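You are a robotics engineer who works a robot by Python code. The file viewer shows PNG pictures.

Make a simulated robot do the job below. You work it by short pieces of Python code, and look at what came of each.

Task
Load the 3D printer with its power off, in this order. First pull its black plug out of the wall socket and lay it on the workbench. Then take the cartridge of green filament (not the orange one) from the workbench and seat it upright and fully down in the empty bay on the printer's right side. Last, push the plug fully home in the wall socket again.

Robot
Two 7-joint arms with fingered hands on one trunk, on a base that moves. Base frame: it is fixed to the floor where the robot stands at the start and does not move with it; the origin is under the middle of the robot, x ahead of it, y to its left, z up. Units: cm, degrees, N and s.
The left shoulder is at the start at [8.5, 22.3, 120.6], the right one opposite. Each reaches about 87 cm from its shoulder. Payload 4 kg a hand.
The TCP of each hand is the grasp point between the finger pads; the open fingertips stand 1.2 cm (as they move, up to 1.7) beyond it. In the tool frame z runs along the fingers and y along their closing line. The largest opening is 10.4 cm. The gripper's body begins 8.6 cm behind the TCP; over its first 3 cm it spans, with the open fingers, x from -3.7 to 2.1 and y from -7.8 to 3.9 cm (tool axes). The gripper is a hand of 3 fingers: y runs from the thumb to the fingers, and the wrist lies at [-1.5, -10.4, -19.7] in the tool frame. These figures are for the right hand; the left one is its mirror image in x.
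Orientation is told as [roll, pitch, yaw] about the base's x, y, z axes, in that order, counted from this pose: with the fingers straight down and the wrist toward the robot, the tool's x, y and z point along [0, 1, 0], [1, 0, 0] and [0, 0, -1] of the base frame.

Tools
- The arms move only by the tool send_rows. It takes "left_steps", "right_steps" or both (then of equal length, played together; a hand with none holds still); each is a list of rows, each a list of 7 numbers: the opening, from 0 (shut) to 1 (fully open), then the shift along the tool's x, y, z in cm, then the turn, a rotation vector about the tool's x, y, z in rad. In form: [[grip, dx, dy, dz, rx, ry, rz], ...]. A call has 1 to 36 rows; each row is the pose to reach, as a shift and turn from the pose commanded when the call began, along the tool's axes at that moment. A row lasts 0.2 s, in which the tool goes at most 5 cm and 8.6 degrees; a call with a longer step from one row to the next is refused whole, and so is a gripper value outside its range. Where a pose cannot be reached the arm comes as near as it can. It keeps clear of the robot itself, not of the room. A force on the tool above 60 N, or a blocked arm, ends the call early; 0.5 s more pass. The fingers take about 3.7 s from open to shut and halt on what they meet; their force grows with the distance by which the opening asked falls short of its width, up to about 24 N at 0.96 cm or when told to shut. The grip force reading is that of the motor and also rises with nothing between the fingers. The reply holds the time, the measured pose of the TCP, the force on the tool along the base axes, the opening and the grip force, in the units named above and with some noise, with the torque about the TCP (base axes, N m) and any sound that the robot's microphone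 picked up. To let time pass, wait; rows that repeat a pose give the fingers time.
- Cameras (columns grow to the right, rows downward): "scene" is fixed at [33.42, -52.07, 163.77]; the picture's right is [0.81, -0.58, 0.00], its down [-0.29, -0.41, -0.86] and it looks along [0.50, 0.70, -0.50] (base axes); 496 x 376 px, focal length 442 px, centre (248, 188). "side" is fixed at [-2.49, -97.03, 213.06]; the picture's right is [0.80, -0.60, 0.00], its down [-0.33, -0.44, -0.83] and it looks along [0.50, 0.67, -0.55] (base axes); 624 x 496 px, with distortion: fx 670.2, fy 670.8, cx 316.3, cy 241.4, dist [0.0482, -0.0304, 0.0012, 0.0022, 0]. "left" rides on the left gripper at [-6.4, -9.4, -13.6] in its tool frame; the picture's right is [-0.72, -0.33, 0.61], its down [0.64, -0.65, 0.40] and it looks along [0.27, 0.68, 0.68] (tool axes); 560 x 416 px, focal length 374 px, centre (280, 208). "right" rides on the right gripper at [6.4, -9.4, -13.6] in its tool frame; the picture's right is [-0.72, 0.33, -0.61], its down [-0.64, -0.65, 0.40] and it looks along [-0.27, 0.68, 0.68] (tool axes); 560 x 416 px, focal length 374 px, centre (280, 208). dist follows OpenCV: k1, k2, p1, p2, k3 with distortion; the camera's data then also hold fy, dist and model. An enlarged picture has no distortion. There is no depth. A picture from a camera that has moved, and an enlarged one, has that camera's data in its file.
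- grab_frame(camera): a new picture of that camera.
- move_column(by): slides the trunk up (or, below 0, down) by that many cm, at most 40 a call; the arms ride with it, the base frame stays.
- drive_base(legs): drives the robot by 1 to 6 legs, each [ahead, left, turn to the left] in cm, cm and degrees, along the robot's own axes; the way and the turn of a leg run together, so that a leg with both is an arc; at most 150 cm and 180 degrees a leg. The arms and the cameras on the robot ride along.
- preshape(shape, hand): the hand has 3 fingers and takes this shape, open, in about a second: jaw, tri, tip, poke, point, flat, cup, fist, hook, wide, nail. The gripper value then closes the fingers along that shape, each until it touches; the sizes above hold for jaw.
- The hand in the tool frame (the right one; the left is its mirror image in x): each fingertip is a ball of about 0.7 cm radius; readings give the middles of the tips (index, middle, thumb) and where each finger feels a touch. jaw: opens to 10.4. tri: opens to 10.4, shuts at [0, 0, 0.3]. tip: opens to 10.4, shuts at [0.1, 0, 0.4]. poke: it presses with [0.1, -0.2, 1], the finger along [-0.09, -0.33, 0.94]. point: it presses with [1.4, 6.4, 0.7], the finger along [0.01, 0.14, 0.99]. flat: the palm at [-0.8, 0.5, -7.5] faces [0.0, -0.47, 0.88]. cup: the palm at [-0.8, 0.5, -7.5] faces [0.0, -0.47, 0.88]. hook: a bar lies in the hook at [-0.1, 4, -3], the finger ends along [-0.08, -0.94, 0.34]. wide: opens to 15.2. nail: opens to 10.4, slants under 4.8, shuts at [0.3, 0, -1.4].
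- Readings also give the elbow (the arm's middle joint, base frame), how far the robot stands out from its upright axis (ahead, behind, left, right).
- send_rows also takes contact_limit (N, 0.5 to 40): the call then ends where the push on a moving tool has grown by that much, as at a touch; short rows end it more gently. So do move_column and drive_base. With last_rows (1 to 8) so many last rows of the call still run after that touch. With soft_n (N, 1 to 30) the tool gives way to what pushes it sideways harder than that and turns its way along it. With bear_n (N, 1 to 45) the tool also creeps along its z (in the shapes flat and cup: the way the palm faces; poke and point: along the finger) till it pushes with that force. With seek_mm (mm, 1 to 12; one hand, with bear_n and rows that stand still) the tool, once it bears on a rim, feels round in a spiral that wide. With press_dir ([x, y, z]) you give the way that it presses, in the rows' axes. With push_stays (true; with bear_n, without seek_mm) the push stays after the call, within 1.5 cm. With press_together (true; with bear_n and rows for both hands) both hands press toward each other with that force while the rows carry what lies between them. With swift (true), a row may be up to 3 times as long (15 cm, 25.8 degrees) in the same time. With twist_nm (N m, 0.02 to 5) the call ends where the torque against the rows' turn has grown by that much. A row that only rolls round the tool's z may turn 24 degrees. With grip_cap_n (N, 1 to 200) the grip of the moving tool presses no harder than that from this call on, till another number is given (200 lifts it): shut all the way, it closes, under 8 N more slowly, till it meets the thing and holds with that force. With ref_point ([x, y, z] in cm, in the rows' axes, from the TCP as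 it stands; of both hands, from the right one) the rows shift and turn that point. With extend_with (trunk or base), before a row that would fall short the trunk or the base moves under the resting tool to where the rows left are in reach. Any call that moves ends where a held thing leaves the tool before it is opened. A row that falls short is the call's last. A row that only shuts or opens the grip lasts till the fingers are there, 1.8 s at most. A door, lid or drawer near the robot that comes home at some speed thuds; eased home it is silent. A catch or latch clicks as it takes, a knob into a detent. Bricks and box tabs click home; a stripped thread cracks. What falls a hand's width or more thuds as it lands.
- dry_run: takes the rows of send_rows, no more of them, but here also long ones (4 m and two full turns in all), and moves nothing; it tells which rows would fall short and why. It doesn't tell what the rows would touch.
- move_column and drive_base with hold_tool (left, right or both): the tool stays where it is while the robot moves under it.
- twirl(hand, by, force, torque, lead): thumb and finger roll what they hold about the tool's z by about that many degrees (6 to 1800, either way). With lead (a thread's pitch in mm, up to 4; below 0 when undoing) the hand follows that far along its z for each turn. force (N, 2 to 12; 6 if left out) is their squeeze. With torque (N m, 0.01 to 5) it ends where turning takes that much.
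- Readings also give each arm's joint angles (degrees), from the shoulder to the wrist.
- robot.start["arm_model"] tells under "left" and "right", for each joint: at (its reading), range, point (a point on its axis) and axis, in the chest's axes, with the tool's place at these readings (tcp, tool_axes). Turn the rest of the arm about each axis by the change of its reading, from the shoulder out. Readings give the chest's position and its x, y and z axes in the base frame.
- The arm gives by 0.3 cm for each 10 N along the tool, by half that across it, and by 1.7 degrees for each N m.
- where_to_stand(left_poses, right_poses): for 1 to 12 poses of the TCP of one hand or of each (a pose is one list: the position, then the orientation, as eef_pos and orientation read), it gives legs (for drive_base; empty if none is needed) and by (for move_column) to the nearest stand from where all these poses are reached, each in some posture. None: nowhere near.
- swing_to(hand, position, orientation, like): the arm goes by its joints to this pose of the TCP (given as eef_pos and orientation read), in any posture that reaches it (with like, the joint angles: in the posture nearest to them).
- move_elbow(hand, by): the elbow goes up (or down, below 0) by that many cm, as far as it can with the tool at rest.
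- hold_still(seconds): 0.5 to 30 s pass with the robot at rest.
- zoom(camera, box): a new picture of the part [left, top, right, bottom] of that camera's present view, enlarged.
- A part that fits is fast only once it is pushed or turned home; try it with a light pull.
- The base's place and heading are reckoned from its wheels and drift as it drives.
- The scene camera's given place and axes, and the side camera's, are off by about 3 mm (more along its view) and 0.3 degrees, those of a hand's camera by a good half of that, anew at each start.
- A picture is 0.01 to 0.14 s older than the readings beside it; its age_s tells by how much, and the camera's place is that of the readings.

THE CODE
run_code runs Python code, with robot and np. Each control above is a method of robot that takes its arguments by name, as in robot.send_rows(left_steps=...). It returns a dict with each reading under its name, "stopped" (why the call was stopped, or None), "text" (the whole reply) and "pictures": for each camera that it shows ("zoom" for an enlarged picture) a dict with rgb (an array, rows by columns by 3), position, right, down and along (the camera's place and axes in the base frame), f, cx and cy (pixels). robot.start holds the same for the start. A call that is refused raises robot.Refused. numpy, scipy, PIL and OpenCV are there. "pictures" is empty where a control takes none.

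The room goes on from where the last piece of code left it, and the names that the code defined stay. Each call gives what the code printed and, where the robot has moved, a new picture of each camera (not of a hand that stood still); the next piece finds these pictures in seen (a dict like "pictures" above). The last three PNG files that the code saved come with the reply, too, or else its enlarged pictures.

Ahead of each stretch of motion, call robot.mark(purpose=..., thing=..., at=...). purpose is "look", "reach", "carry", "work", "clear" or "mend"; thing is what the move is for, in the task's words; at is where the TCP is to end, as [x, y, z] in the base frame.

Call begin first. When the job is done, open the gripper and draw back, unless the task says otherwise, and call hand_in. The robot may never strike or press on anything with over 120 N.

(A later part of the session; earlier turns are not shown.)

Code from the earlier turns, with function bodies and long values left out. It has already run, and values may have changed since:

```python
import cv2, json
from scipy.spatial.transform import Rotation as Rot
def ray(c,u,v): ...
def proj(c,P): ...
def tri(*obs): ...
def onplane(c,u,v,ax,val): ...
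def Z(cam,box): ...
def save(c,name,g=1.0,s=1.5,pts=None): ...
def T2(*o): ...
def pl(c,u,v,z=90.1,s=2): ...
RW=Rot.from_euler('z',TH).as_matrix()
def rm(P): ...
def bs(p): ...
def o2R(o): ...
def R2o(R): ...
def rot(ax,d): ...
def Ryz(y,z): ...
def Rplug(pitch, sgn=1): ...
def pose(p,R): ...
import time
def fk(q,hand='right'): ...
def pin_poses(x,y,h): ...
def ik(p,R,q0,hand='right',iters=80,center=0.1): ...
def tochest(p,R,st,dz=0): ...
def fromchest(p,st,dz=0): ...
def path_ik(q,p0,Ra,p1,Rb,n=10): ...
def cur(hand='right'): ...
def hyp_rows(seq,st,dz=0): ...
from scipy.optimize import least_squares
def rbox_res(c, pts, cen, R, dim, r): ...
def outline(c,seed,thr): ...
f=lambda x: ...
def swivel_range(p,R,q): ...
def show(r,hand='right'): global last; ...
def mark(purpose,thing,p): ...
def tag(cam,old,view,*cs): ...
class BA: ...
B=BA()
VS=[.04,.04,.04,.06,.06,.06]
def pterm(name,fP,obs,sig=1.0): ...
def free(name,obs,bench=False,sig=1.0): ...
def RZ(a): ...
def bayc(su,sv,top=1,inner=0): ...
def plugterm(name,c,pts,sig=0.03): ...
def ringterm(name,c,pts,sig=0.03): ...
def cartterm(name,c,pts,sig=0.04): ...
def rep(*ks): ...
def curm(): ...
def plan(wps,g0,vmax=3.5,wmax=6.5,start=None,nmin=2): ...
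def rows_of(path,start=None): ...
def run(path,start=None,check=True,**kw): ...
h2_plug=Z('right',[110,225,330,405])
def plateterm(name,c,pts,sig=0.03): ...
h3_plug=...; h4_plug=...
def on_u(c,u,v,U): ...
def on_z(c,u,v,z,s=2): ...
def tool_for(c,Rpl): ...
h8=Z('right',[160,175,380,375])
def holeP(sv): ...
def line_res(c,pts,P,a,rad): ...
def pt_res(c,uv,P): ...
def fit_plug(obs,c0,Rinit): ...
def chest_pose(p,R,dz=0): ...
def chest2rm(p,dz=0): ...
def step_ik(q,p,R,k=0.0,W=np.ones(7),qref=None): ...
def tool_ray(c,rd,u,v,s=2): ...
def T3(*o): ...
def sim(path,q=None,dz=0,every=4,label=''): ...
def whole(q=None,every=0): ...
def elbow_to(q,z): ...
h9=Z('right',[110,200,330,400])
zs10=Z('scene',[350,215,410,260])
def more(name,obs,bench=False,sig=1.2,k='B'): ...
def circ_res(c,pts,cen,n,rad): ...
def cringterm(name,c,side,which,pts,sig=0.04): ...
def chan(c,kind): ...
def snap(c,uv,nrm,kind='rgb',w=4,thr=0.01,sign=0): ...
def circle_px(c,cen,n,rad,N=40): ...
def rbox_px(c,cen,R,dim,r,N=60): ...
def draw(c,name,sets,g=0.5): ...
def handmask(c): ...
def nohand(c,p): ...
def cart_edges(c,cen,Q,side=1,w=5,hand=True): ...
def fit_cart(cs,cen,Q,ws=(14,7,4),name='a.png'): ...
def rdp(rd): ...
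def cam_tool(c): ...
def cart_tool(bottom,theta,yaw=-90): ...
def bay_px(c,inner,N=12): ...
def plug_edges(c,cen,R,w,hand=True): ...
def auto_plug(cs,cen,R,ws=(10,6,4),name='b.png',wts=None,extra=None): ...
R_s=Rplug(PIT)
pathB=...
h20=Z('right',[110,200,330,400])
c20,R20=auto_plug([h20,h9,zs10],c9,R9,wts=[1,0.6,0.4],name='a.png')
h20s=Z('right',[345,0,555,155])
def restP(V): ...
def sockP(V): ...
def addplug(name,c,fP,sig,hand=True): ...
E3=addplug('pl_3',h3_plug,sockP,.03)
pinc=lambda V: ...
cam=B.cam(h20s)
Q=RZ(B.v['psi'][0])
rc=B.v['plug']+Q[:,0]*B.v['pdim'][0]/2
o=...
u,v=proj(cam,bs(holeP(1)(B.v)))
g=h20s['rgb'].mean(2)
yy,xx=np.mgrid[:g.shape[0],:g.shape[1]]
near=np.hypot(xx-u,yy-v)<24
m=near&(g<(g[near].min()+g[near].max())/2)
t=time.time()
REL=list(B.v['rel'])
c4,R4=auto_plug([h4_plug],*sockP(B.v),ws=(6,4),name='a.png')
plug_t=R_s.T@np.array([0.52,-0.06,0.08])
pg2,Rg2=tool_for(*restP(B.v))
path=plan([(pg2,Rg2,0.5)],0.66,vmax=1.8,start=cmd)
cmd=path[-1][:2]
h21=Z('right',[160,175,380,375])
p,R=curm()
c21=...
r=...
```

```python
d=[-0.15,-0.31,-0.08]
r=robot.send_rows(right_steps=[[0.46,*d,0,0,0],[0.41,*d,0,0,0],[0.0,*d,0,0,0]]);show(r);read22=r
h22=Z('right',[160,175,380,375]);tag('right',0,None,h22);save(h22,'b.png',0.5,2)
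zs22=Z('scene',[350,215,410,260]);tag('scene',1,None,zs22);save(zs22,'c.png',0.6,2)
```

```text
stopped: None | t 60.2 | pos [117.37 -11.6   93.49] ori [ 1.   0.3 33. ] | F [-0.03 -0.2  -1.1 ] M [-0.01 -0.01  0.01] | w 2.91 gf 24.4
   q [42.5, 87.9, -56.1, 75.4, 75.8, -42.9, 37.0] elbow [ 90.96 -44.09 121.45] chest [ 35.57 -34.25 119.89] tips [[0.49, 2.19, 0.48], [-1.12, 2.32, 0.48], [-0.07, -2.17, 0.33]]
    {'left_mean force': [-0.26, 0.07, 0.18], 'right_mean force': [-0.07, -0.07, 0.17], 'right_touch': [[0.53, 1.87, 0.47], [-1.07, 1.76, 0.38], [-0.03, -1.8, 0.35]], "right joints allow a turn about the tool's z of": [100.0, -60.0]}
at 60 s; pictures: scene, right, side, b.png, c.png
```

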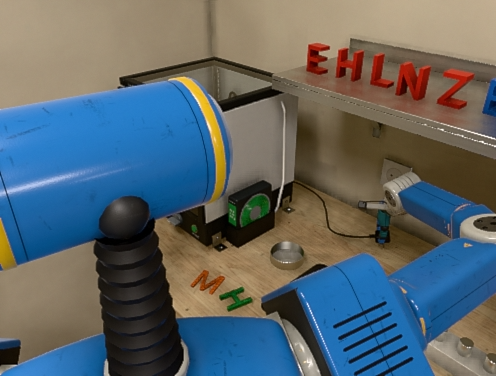

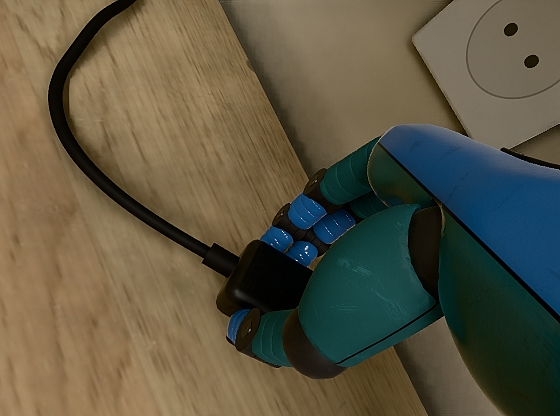

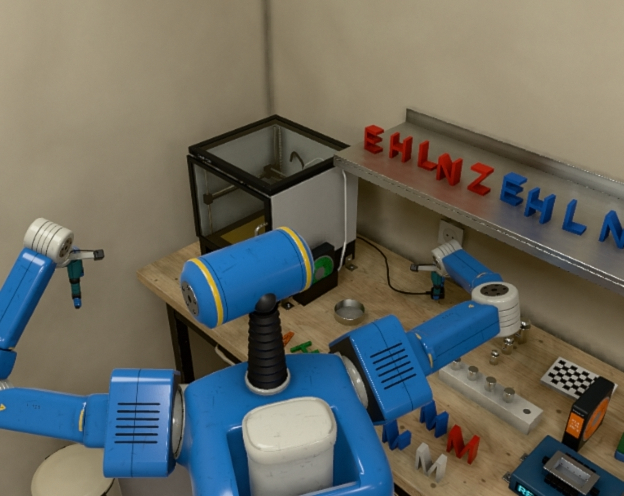

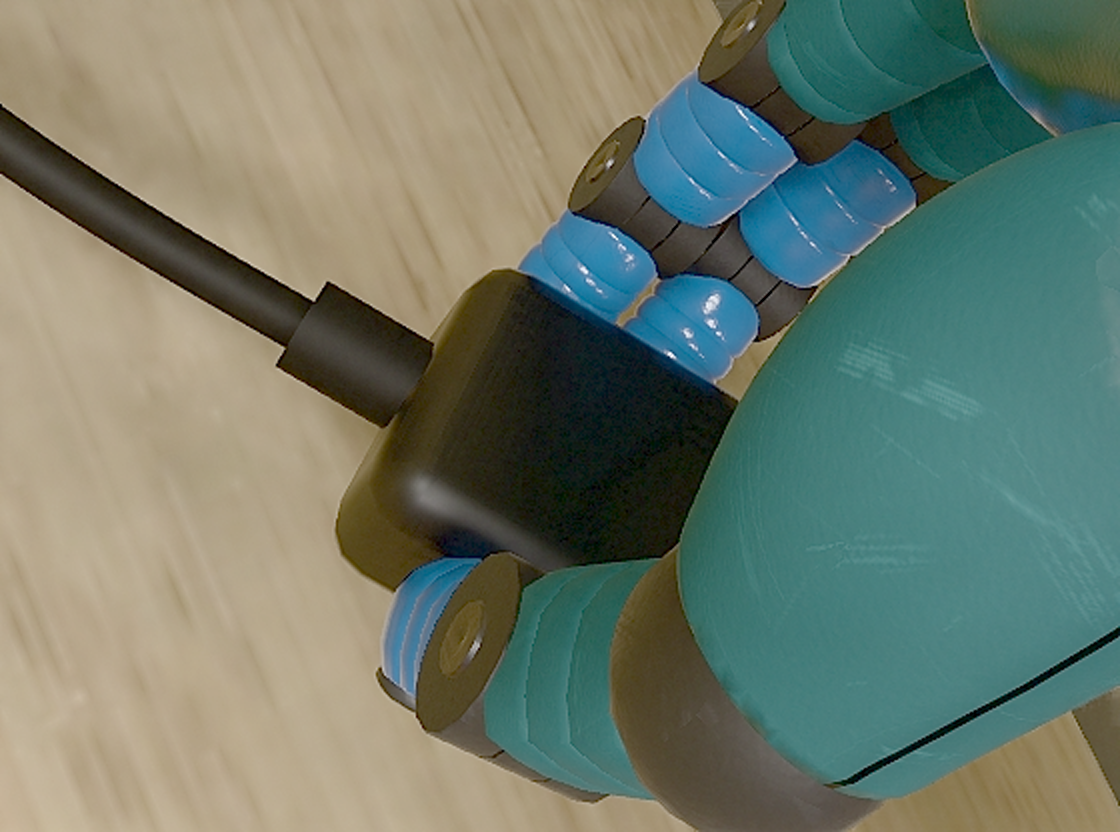

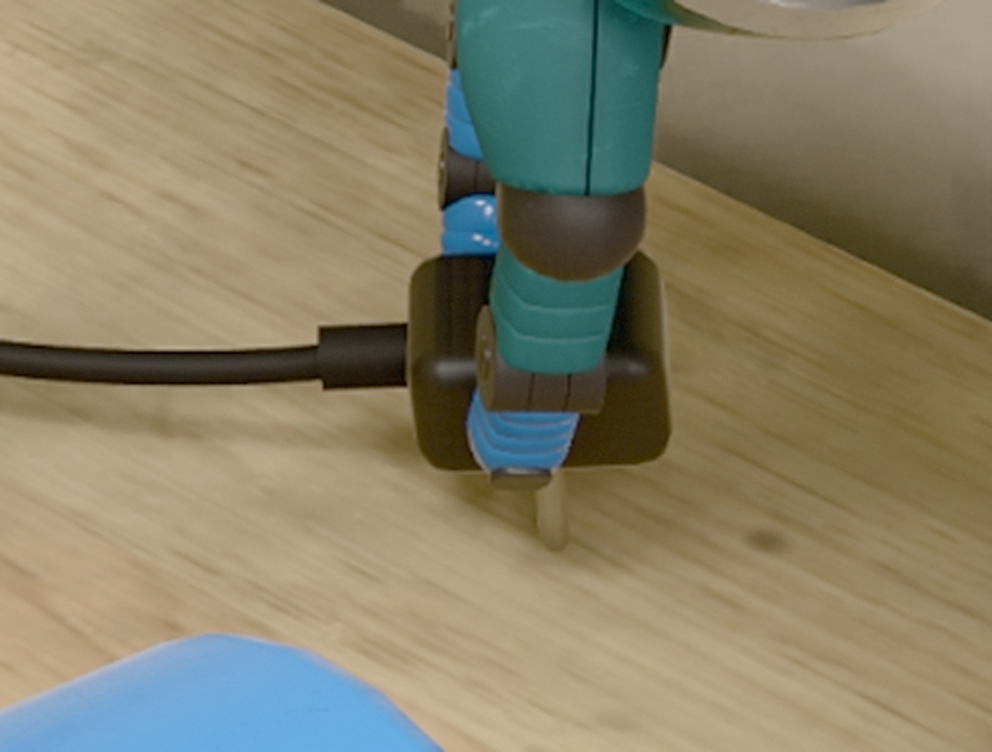

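```python
def handmask(c):
    im=c['rgb'].astype(int);m=((im[...,2]>im[...,0]+12)).astype(np.uint8)
    return cv2.dilate(cv2.morphologyEx(m,cv2.MORPH_OPEN,np.ones((5,5),np.uint8)),np.ones((11,11),np.uint8))
PINL=B.v['pinL'][0]
def ex22(c,Q):
    return np.r_[0.7*pt_res(B.cam(zs22),(555,535),c+Q@[PINL,-0.95,0]),rbox_res(B.cam(h22),np.array([(560,293),(600,316),(660,351),(700,375)])/2,c,Q,B.v['pdim'][:3],B.v['pdim'][3])]
c22,R22=auto_plug([h22,zs22],*restP(B.v),ws=(8,4),wts=[1,0.6],name='a.png',extra=ex22)
print(c22-B.v['rest'][:3],np.degrees(Rot.from_matrix(restP(B.v)[1].T@R22).as_rotvec()))
p,R=curm();plug_t=R.T@(c22-p);plug_R=R.T@R22;print(plug_t)
SOCK,RS=sockP(B.v)
pre,Rpre=tool_for(SOCK-RS[:,0]*3.3,RS)
mid=tool_for([118.5,-10,100],rot('z',-38)@rot('y',50))
mid2=tool_for([121.5,-7,104.5],rot('z',-7)@rot('y',9))
path=plan([(p+[0,0,2],R,0),(*mid,0),(*mid2,0),(pre,Rpre,0)],0,vmax=2.5,wmax=6.5);sim(path,every=6)
mark('carry','black plug',pre)
r=run(path);read23=r
h23=Z('right',[160,175,380,375]);h23s=Z('right',[100,200,340,416]);tag('right',0,None,h23,h23s)
zs23=Z('scene',[368,150,428,200]);zd23=Z('side',[415,212,475,262]);tag('scene',1,None,zs23);tag('side',1,None,zd23)
save(h23s,'a.png',0.5,2);save(zs23,'b.png',0.55,2);save(zd23,'c.png',0.55,2)
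```

```text
n 76 mad 0.013 sd [0.03 0.01 0.02] [0.55 0.89 0.4 ]
[ 0.11  0.02 -0.01] [-1.11  0.4  -0.26]
[-0.19  0.15  0.51]
 5 [ 52.  87. -58.  81.  59. -54.  25.] tcp [118. -10. 100.] el [ 91. -42. 123.] wr [106. -14. 119.] minz 121.4
 11 [ 51.  90. -62.  91.  28. -46.  21.] tcp [120.  -8. 104.] el [ 91. -43. 123.] wr [102. -14. 116.] minz 121.4
 16 [ 43.  88. -60.  85.  -7. -30.  29.] tcp [124.  -7. 105.] el [ 91. -44. 121.] wr [105. -17. 111.] minz 121.2
stopped: None | t 63.9 | pos [123.59  -6.56 105.  ] ori [-76.4  -0.7  89.9] | F [ 0.55  0.33 -1.4 ] M [-0.05 -0.04 -0.02] | w 2.86 gf 24.3
   q [42.6, 89.4, -60.1, 86.7, -7.5, -30.8, 29.7] elbow [ 90.68 -44.32 121.66] chest [ 35.59 -34.24 119.9 ] tips [[0.49, 2.19, 0.48], [-1.12, 2.32, 0.48], [-0.07, -2.17, 0.33]]
    {'right_touch': [[0.57, 1.76, 0.41], [-1.14, 1.77, 0.43], [-0.06, -1.81, 0.26]], "right joints allow a turn about the tool's z of": [190.0, -210.0]}
at 64 s; pictures: scene, right, side, a.png, b.png, c.png
```

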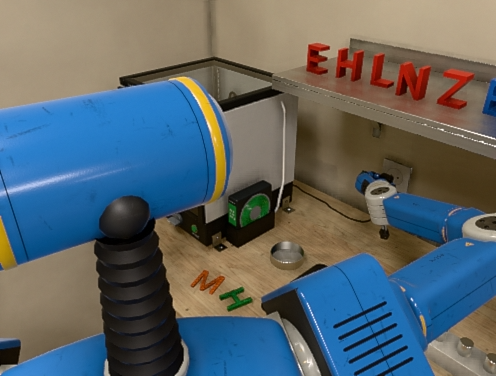

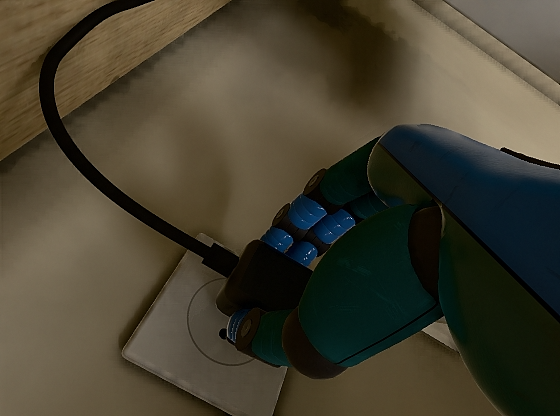

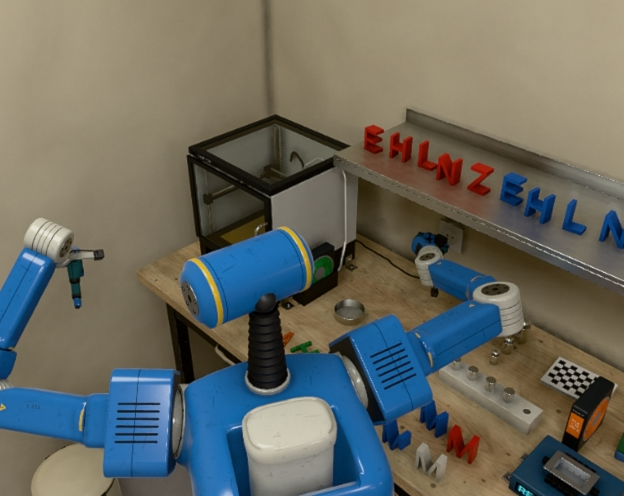

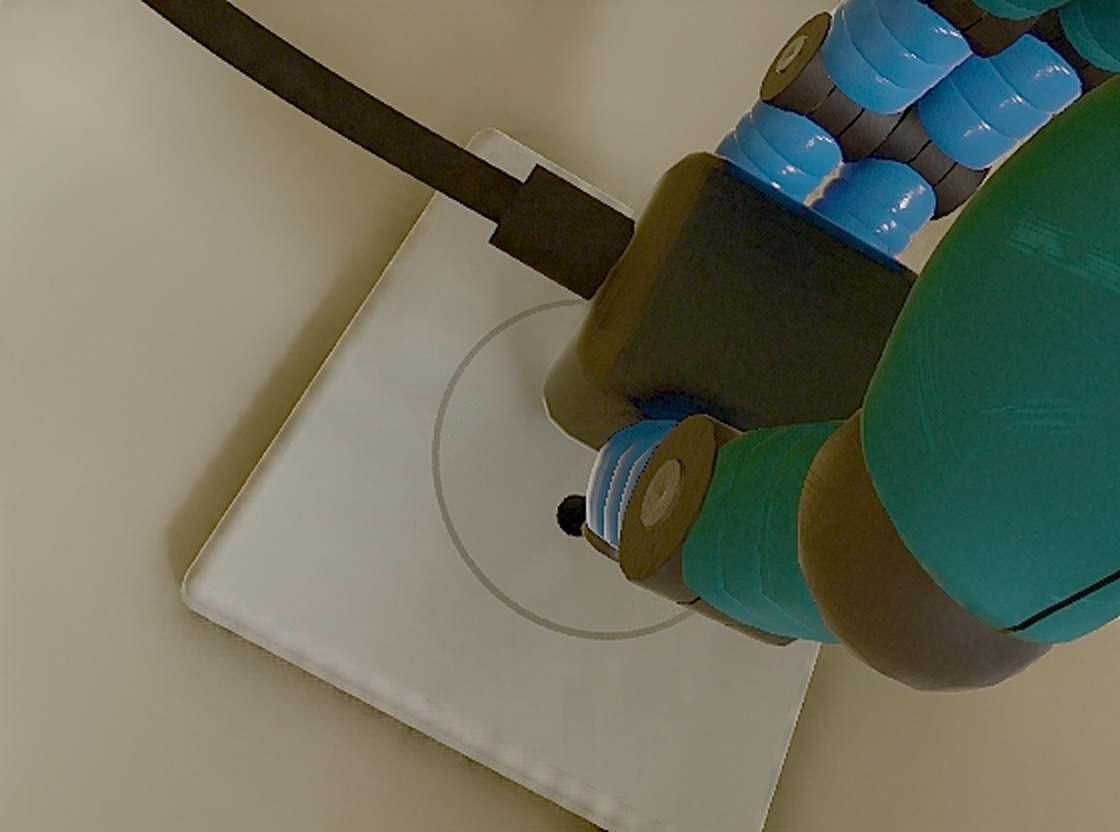

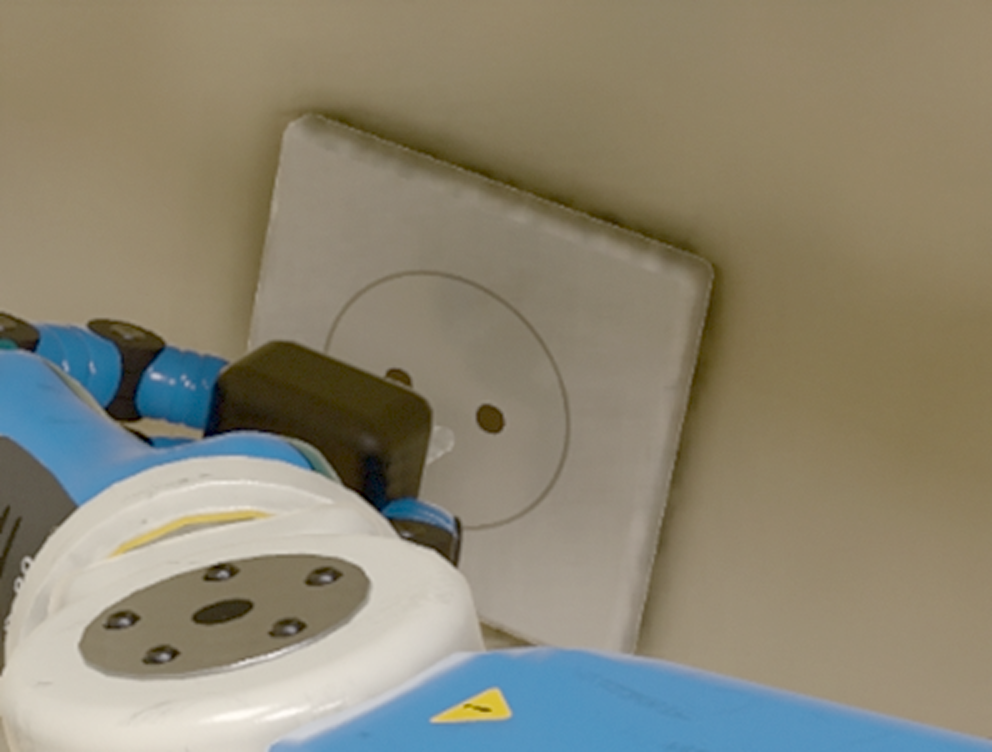

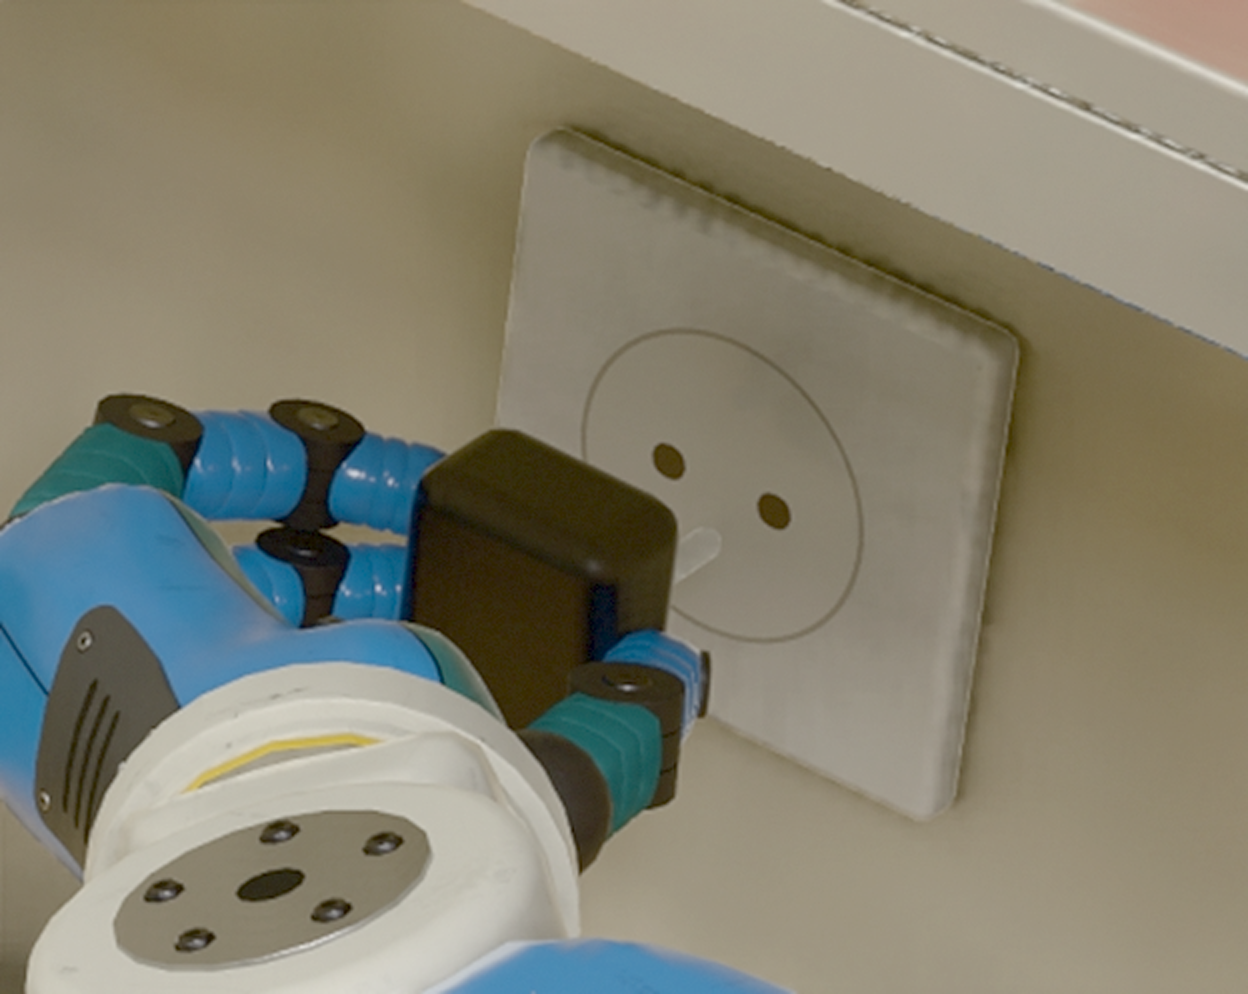

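```python
def register(c,key,hole=None):
    B.v[key]=np.zeros(6);c['tag']=('right',0,key);B.prior[key]=(np.zeros(6),np.array([.06]*3+[.1]*3))
    Q=RS;rc=SOCK+Q[:,0]*(B.v['pdim'][0]/2+B.v['ring'][1]);pc_=rc+Q[:,0]*B.v['plate'][0]/2
    o=nohand(c,snap(c,*rbox_px(B.cam(c),pc_,Q,B.v['plate'][:3],B.v['plate'][3],60),'rgb',6,0.012,-1))
    uv,n=circle_px(B.cam(c),rc,Q[:,0],B.v['ring'][0],40);rg=[]
    for a,b in zip(uv,n):
        e1=snap(c,[a],[b],'rgb',7,0.012,-1);e2=snap(c,[a],[b],'rgb',7,0.012,1)
        if len(e1) and len(e2) and 1.5<(e2[0]-e1[0])@b<6 and c['rgb'][int(a[1]),int(a[0])].mean()>35: rg.append((e1[0]+e2[0])/2)
    rg=nohand(c,np.array(rg))
    def f(x):
        V=dict(B.v);V[key]=x;cam=B.cam(c,V)
        return np.r_[rbox_res(cam,o,pc_,Q,V['plate'][:3],V['plate'][3])/.03,circ_res(cam,rg*2,rc,Q[:,0],V['ring'][0])/.02,x/B.prior[key][1]]
    s=least_squares(f,np.zeros(6),loss='cauchy',f_scale=2);B.v[key]=s.x;print('view',s.x,len(o),len(rg),np.median(np.abs(s.fun)).round(2));return o,rg
o,rg=register(h23s,'r23');h23['tag']=h23s['tag']
p,R=curm();c_,R_=p+R@plug_t,R@plug_R
def ex23(c,Q):
    return np.r_[0.6*pt_res(B.cam(zs23),(441,440),c+Q@[PINL,-0.95,0]),0.7*pt_res(B.cam(zd23),(704,545),c+Q@[PINL,-0.95,0]),Rot.from_matrix(Q@R_.T).as_rotvec()*1.0]
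c23,R23=auto_plug([h23,zd23,zs23],c_,R_,ws=(6,4),wts=[1,0.6,0.6],name='a.png',extra=ex23)
print('centre',RS.T@(c23-SOCK),'rot',np.degrees(Rot.from_matrix(RS.T@R23).as_rotvec()),'pins',[RS.T@(c23+R23@[PINL,s*.95,0]-SOCK) for s in (1,-1)])
print('by arm',RS.T@(c_-SOCK),np.degrees(Rot.from_matrix(RS.T@R_).as_rotvec()))
draw(zd23,'b.png',[*plug_edges(zd23,c23,R23,4),proj(B.cam(zd23),np.array([c23+R23@[PINL+k,-.95,0] for k in (0,.5,1,1.5)])@RW.T)]);draw(h23s,'c.png',[o,rg])
```

```text
view [-0.01 -0.01  0.07  0.05 -0.04 -0.05] 46 21 0.38
n 87 mad 0.011 sd [0.02 0.01 0.01] [0.31 0.42 0.42]
centre [-3.18  0.1   0.06] rot [ 0.59 -0.69  0.39] pins [array([-0.36,  1.07,  0.1 ]), array([-0.35, -0.83,  0.08])]
by arm [-3.31  0.    0.07] [-0.14 -0.25  0.09]
at 64 s; pictures: a.png, b.png, c.png
```

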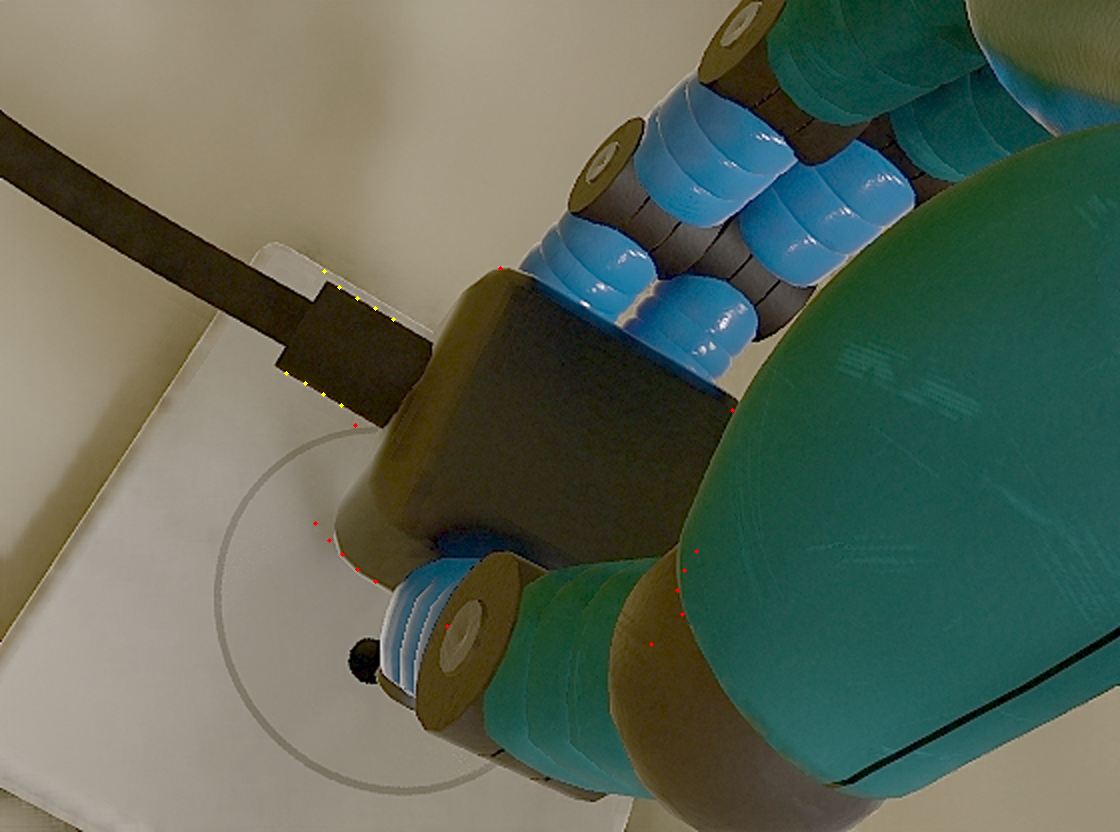

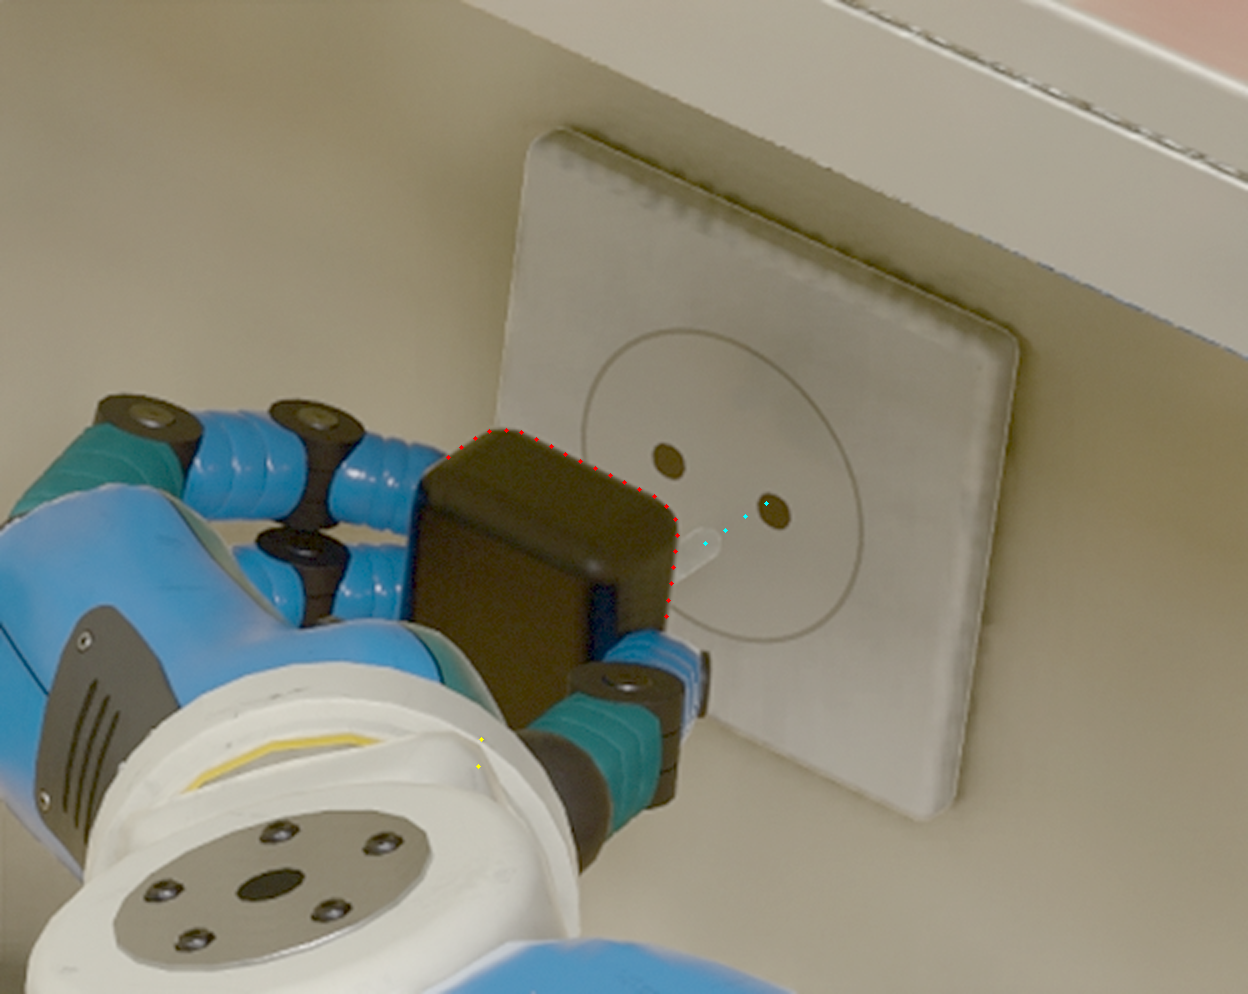

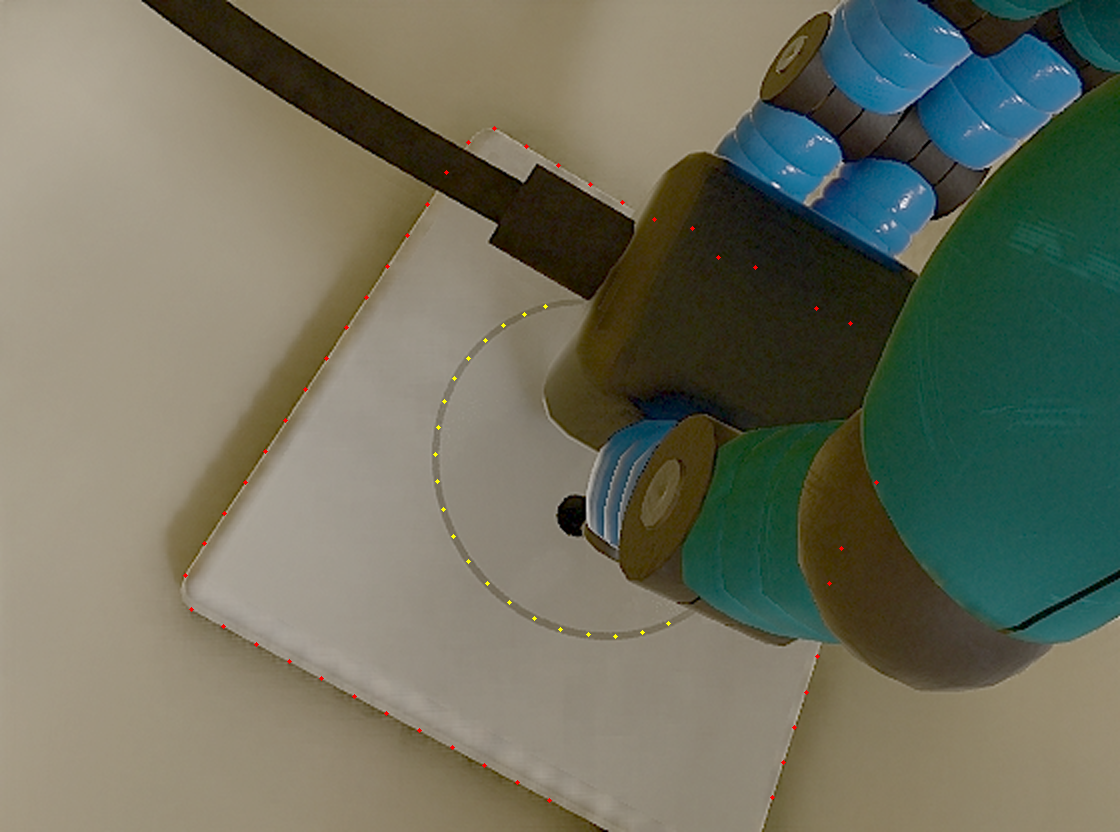

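```python
def snap_manual(c,pts,cen):
    out=[]
    for (a,b,n) in pts:
        a,b=np.array(a)/2,np.array(b)/2;t=(b-a)/np.linalg.norm(b-a);nr=np.array([-t[1],t[0]])
        nr*=np.sign(nr@((a+b)/2-np.array(cen)/2));out+=list(snap(c,np.linspace(a,b,n),[nr]*n,'rgb',3,0.01,1))
    return np.array(out)
SEG=[((436,332),(462,293),4),((468,286),(488,272),2),((494,270),(512,268),2),((530,276),(612,323),4),((630,334),(705,378),4),((378,438),(340,505),5),((337,515),(336,532),2),((338,540),(342,553),2),((350,563),(385,587),4)]
RSEG=[((335,287),(422,338),6),((283,368),(375,424),6)]
def handres(c,cen,Q,E):
    cam=B.cam(c);return np.r_[rbox_res(cam,E[0],cen,Q,B.v['pdim'][:3],B.v['pdim'][3]),line_res(cam,E[1]*2,cen+Q@[REL[0],0,0],Q[:,2],REL[1])]
E22=(snap_manual(h22,SEG,(530,450)),snap_manual(h22,RSEG,(355,355)));E23=(snap_manual(h23,SEG,(530,450)),snap_manual(h23,RSEG,(355,355)))
Es22=plug_edges(zs22,c22,R22,4);Es23=plug_edges(zs23,c23,R23,4);Ed23=plug_edges(zd23,c23,R23,4)
def camT(c): 
    cam=B.cam(c);return rm(cam['position']),RW.T@np.array([cam['right'],cam['down'],cam['along']]).T
o22,A22=camT(h22);o23,A23=camT(h23)
def f(x):
    c=x[:3];Q=Rot.from_rotvec(x[3:6]).as_matrix()@RS
    cb=o22+A22@A23.T@(c-o23);Qb=A22@A23.T@Q
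    cw=cb+x[6:9]
    return np.r_[handres(h23,c,Q,E23)/.02,handres(h22,cb,Qb,E22)/.02,handres(zs22,cw,Qb,Es22)/.05,pt_res(B.cam(zs22),(555,535),cw+Qb@[PINL,-0.95,0])/.03,x[6:9]/.07,((cw+Qb@[PINL,0,0])[2]-0.22-B.v['zb'][0])/.07,
      rbox_res(B.cam(zs23),Es23[0],c,Q,B.v['pdim'][:3],B.v['pdim'][3])/.06,rbox_res(B.cam(zd23),Ed23[0],c,Q,B.v['pdim'][:3],B.v['pdim'][3])/.06,
      pt_res(B.cam(zs23),(441,440),c+Q@[PINL,-0.95,0])/.04,pt_res(B.cam(zd23),(704,545),c+Q@[PINL,-0.95,0])/.03]
s=least_squares(f,np.r_[c23,np.zeros(6)]);s=least_squares(f,s.x,loss='cauchy',f_scale=1.5)
c23=s.x[:3];R23=Rot.from_rotvec(s.x[3:6]).as_matrix()@RS
print('rms',np.std(s.fun),'sd',np.sqrt(np.diag(np.linalg.pinv(s.jac.T@s.jac)))*[1,1,1,57,57,57,1,1,1],s.x[6:])
print('centre',RS.T@(c23-SOCK),'rot',np.degrees(Rot.from_matrix(RS.T@R23).as_rotvec()),'pins',[RS.T@(c23+R23@[PINL,s_*.95,0]-SOCK) for s_ in (1,-1)])
p,R=curm();print('cam in tool by reading',R.T@(rm(h23['position'])-p),rdp(read22)[1].T@(rm(h22['position'])-rdp(read22)[0]))
draw(h23,'a.png',[E23[0],E23[1],rbox_px(B.cam(h23),c23,R23,B.v['pdim'][:3],B.v['pdim'][3],50)[0]])
draw(zd23,'b.png',[rbox_px(B.cam(zd23),c23,R23,B.v['pdim'][:3],B.v['pdim'][3],50)[0],proj(B.cam(zd23),np.array([c23+R23@[PINL+k,-.95,0] for k in (0,1.7)]+[holeP(-1)(B.v)])@RW.T)])
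```

```text
rms 0.6929450485439033 sd [0.02 0.01 0.   0.27 0.39 0.46 0.06 0.03 0.05] [ 0.06 -0.05 -0.04]
centre [-3.5  -0.1   0.28] rot [ 0.58 -0.64  0.56] pins [array([-0.69,  0.87,  0.32]), array([-0.67, -1.03,  0.31])]
cam in tool by reading [  6.37  -9.46 -13.75] [  6.6   -9.39 -13.55]
at 64 s; pictures: a.png, b.png
```

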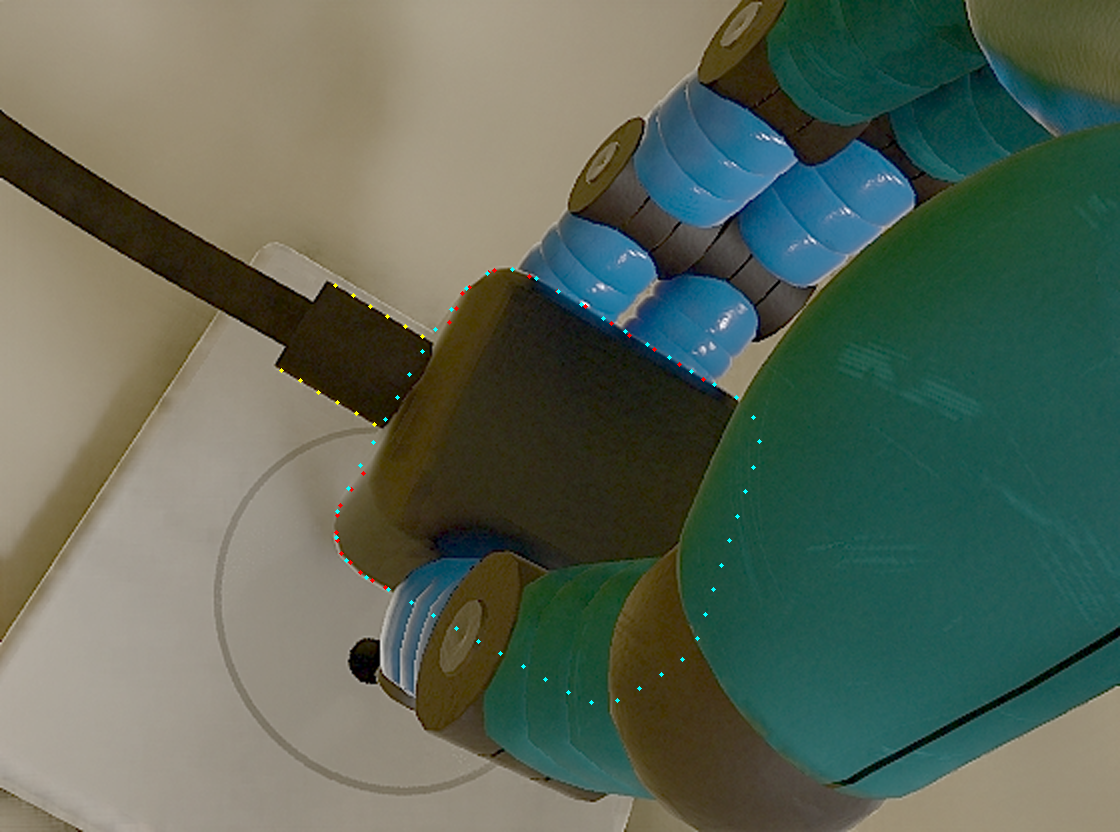

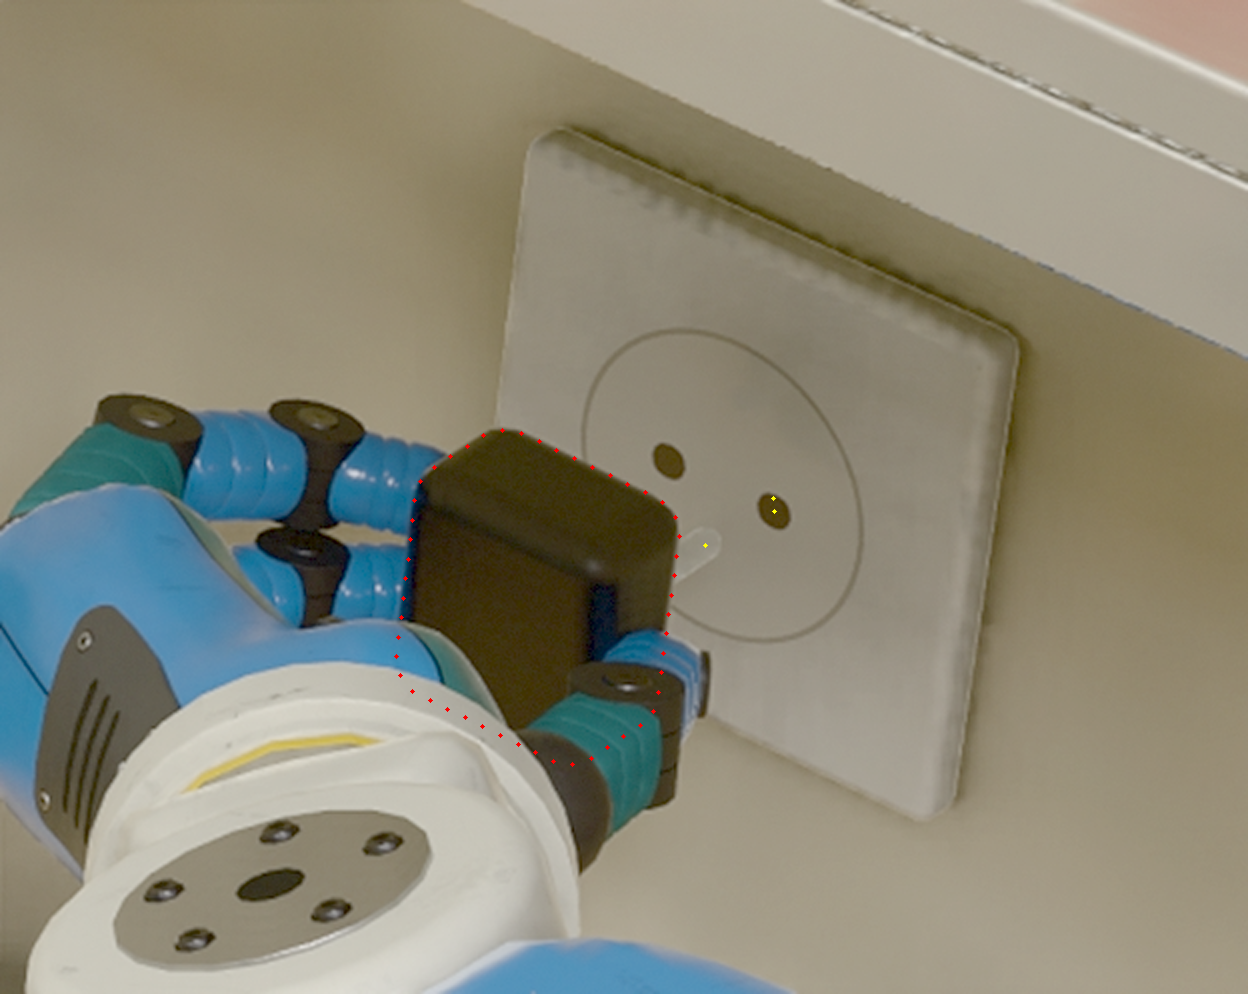

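```python
cmd=curm();p,R=cmd;plug_t=R.T@(c23-p);plug_R=R.T@R23
def at_sock(d,dv=0,dz=0): return tool_for(SOCK+RS@[d,dv,dz],RS)
mark('work','black plug',at_sock(0)[0])
path=[(*at_sock(*a),0) for a in [(-3.3,-0.05,0.14),(-3.0,0,0),(-2.7,),(-2.4,),(-2.15,),(-1.95,),(-1.75,),(-1.55,),(-1.35,)]]
r=run(path,start=cmd,contact_limit=6)
if r['stopped'] is None: cmd=path[-1][:2]
zs24=Z('scene',[368,150,428,200]);zd24=Z('side',[415,212,475,262]);tag('scene',1,None,zs24);tag('side',1,None,zd24)
h24=Z('right',[100,190,350,400]);tag('right',0,None,h24)
save(h24,'a.png',0.5,2);draw(zd24,'b.png',[rbox_px(B.cam(zd24),SOCK-RS[:,0]*1.35,RS,B.v['pdim'][:3],B.v['pdim'][3],40)[0]])
```

```text
stopped: None | t 66.1 | pos [125.59  -6.64 104.81] ori [-75.8  -0.3  89.4] | F [-1.13 -0.86 -0.4 ] M [-0.02 -0.02 -0.01] | w 2.86 gf 23.9
   q [44.1, 87.0, -60.6, 80.7, -6.2, -27.4, 27.6] elbow [ 90.98 -43.27 121.21] chest [ 35.54 -34.26 119.9 ] tips [[0.49, 2.19, 0.48], [-1.12, 2.32, 0.48], [-0.07, -2.17, 0.33]]
    {'right_touch': [[0.47, 1.76, 0.4], [-1.07, 1.83, 0.4], [0.04, -1.81, 0.31]], "right joints allow a turn about the tool's z of": [180.0, -190.0]}
at 66 s; pictures: scene, right, side, a.png, b.png
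```

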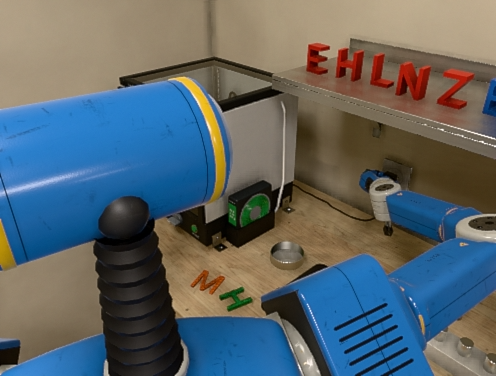

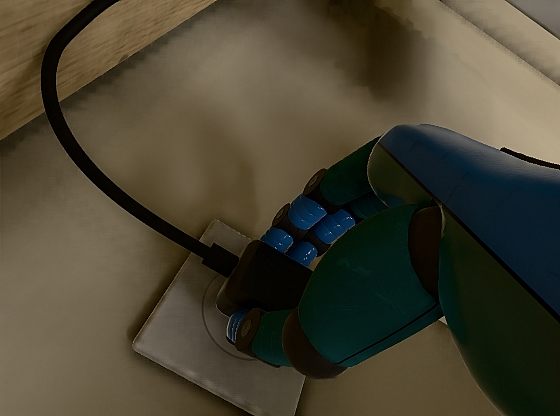

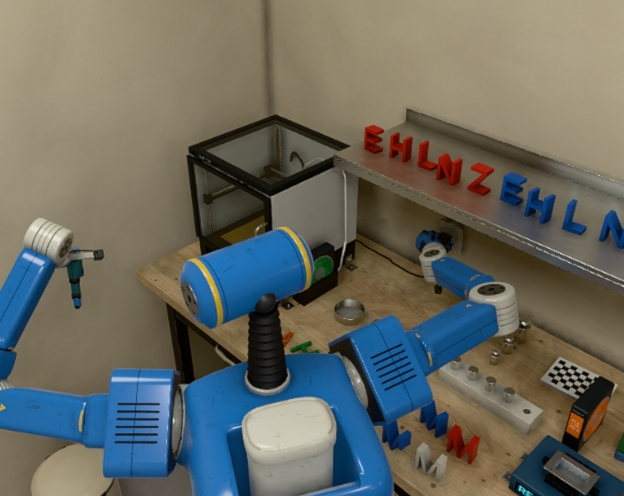

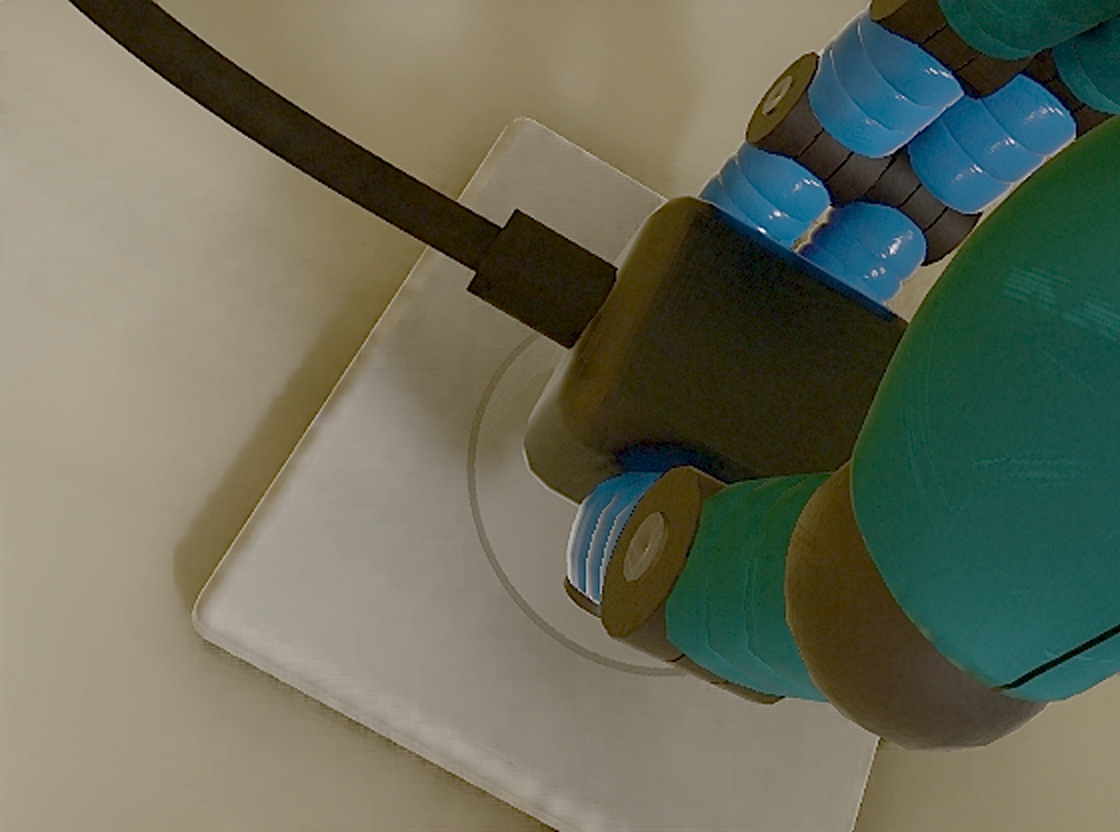

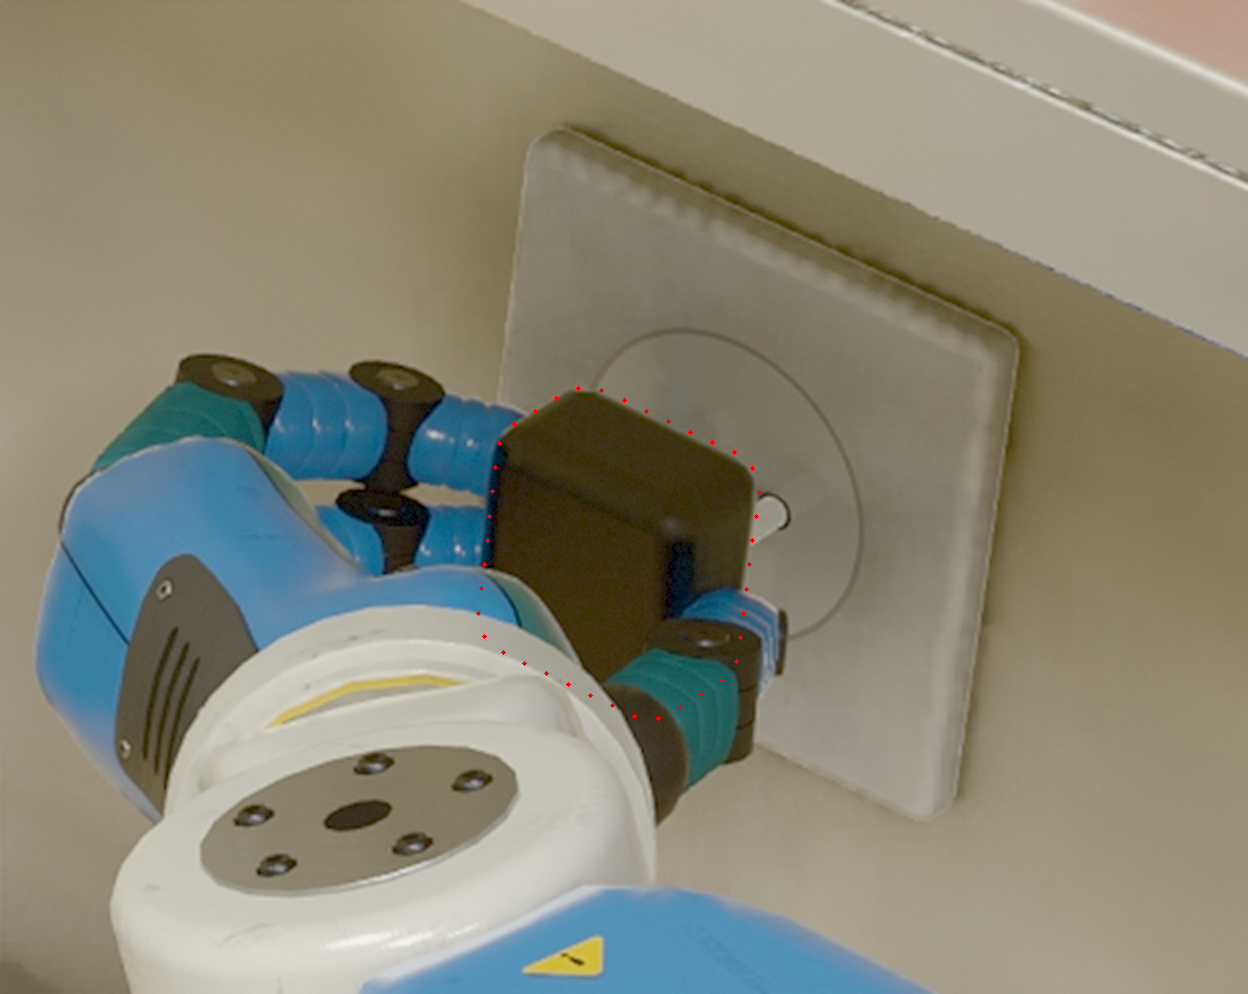

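```python
path=[(*at_sock(d),0) for d in np.arange(-1.15,0.96,0.175)]
r=run(path,start=cmd,contact_limit=28)
if r['stopped'] is None: cmd=path[-1][:2]
def look_sock():
    zs=Z('scene',[368,150,428,200]);zd=Z('side',[425,212,480,257]);tag('scene',1,None,zs);tag('side',1,None,zd)
    h=Z('right',[100,190,350,400]);tag('right',0,None,h)
    for c,n in ((h,'a.png'),(zd,'b.png'),(zs,'c.png')): draw(c,n,[rbox_px(B.cam(c),SOCK,RS,B.v['pdim'][:3],B.v['pdim'][3],40)[0]])
    return h,zd,zs
L25=look_sock()
```

```text
stopped: None | t 69.2 | pos [126.78  -6.36 104.84] ori [-75.8  -0.1  89.5] | F [-19.14  -5.65  -2.7 ] M [-0.1   0.06 -0.21] | w 3.01 gf 24.1
   q [45.2, 84.9, -60.9, 75.5, -5.7, -24.0, 26.4] elbow [ 90.68 -42.44 120.33] chest [ 35.16 -34.24 119.83] tips [[0.68, 2.15, 0.33], [-1.09, 2.14, 0.31], [0.08, -2.41, 0.24]]
    {'right_touch': [[0.7, 1.77, 0.35], [-1.14, 1.63, 0.27], [0.15, -1.88, 0.28]], "right joints allow a turn about the tool's z of": [140.0, -120.0]}
at 69 s; pictures: scene, right, left, side, a.png, b.png, c.png
```

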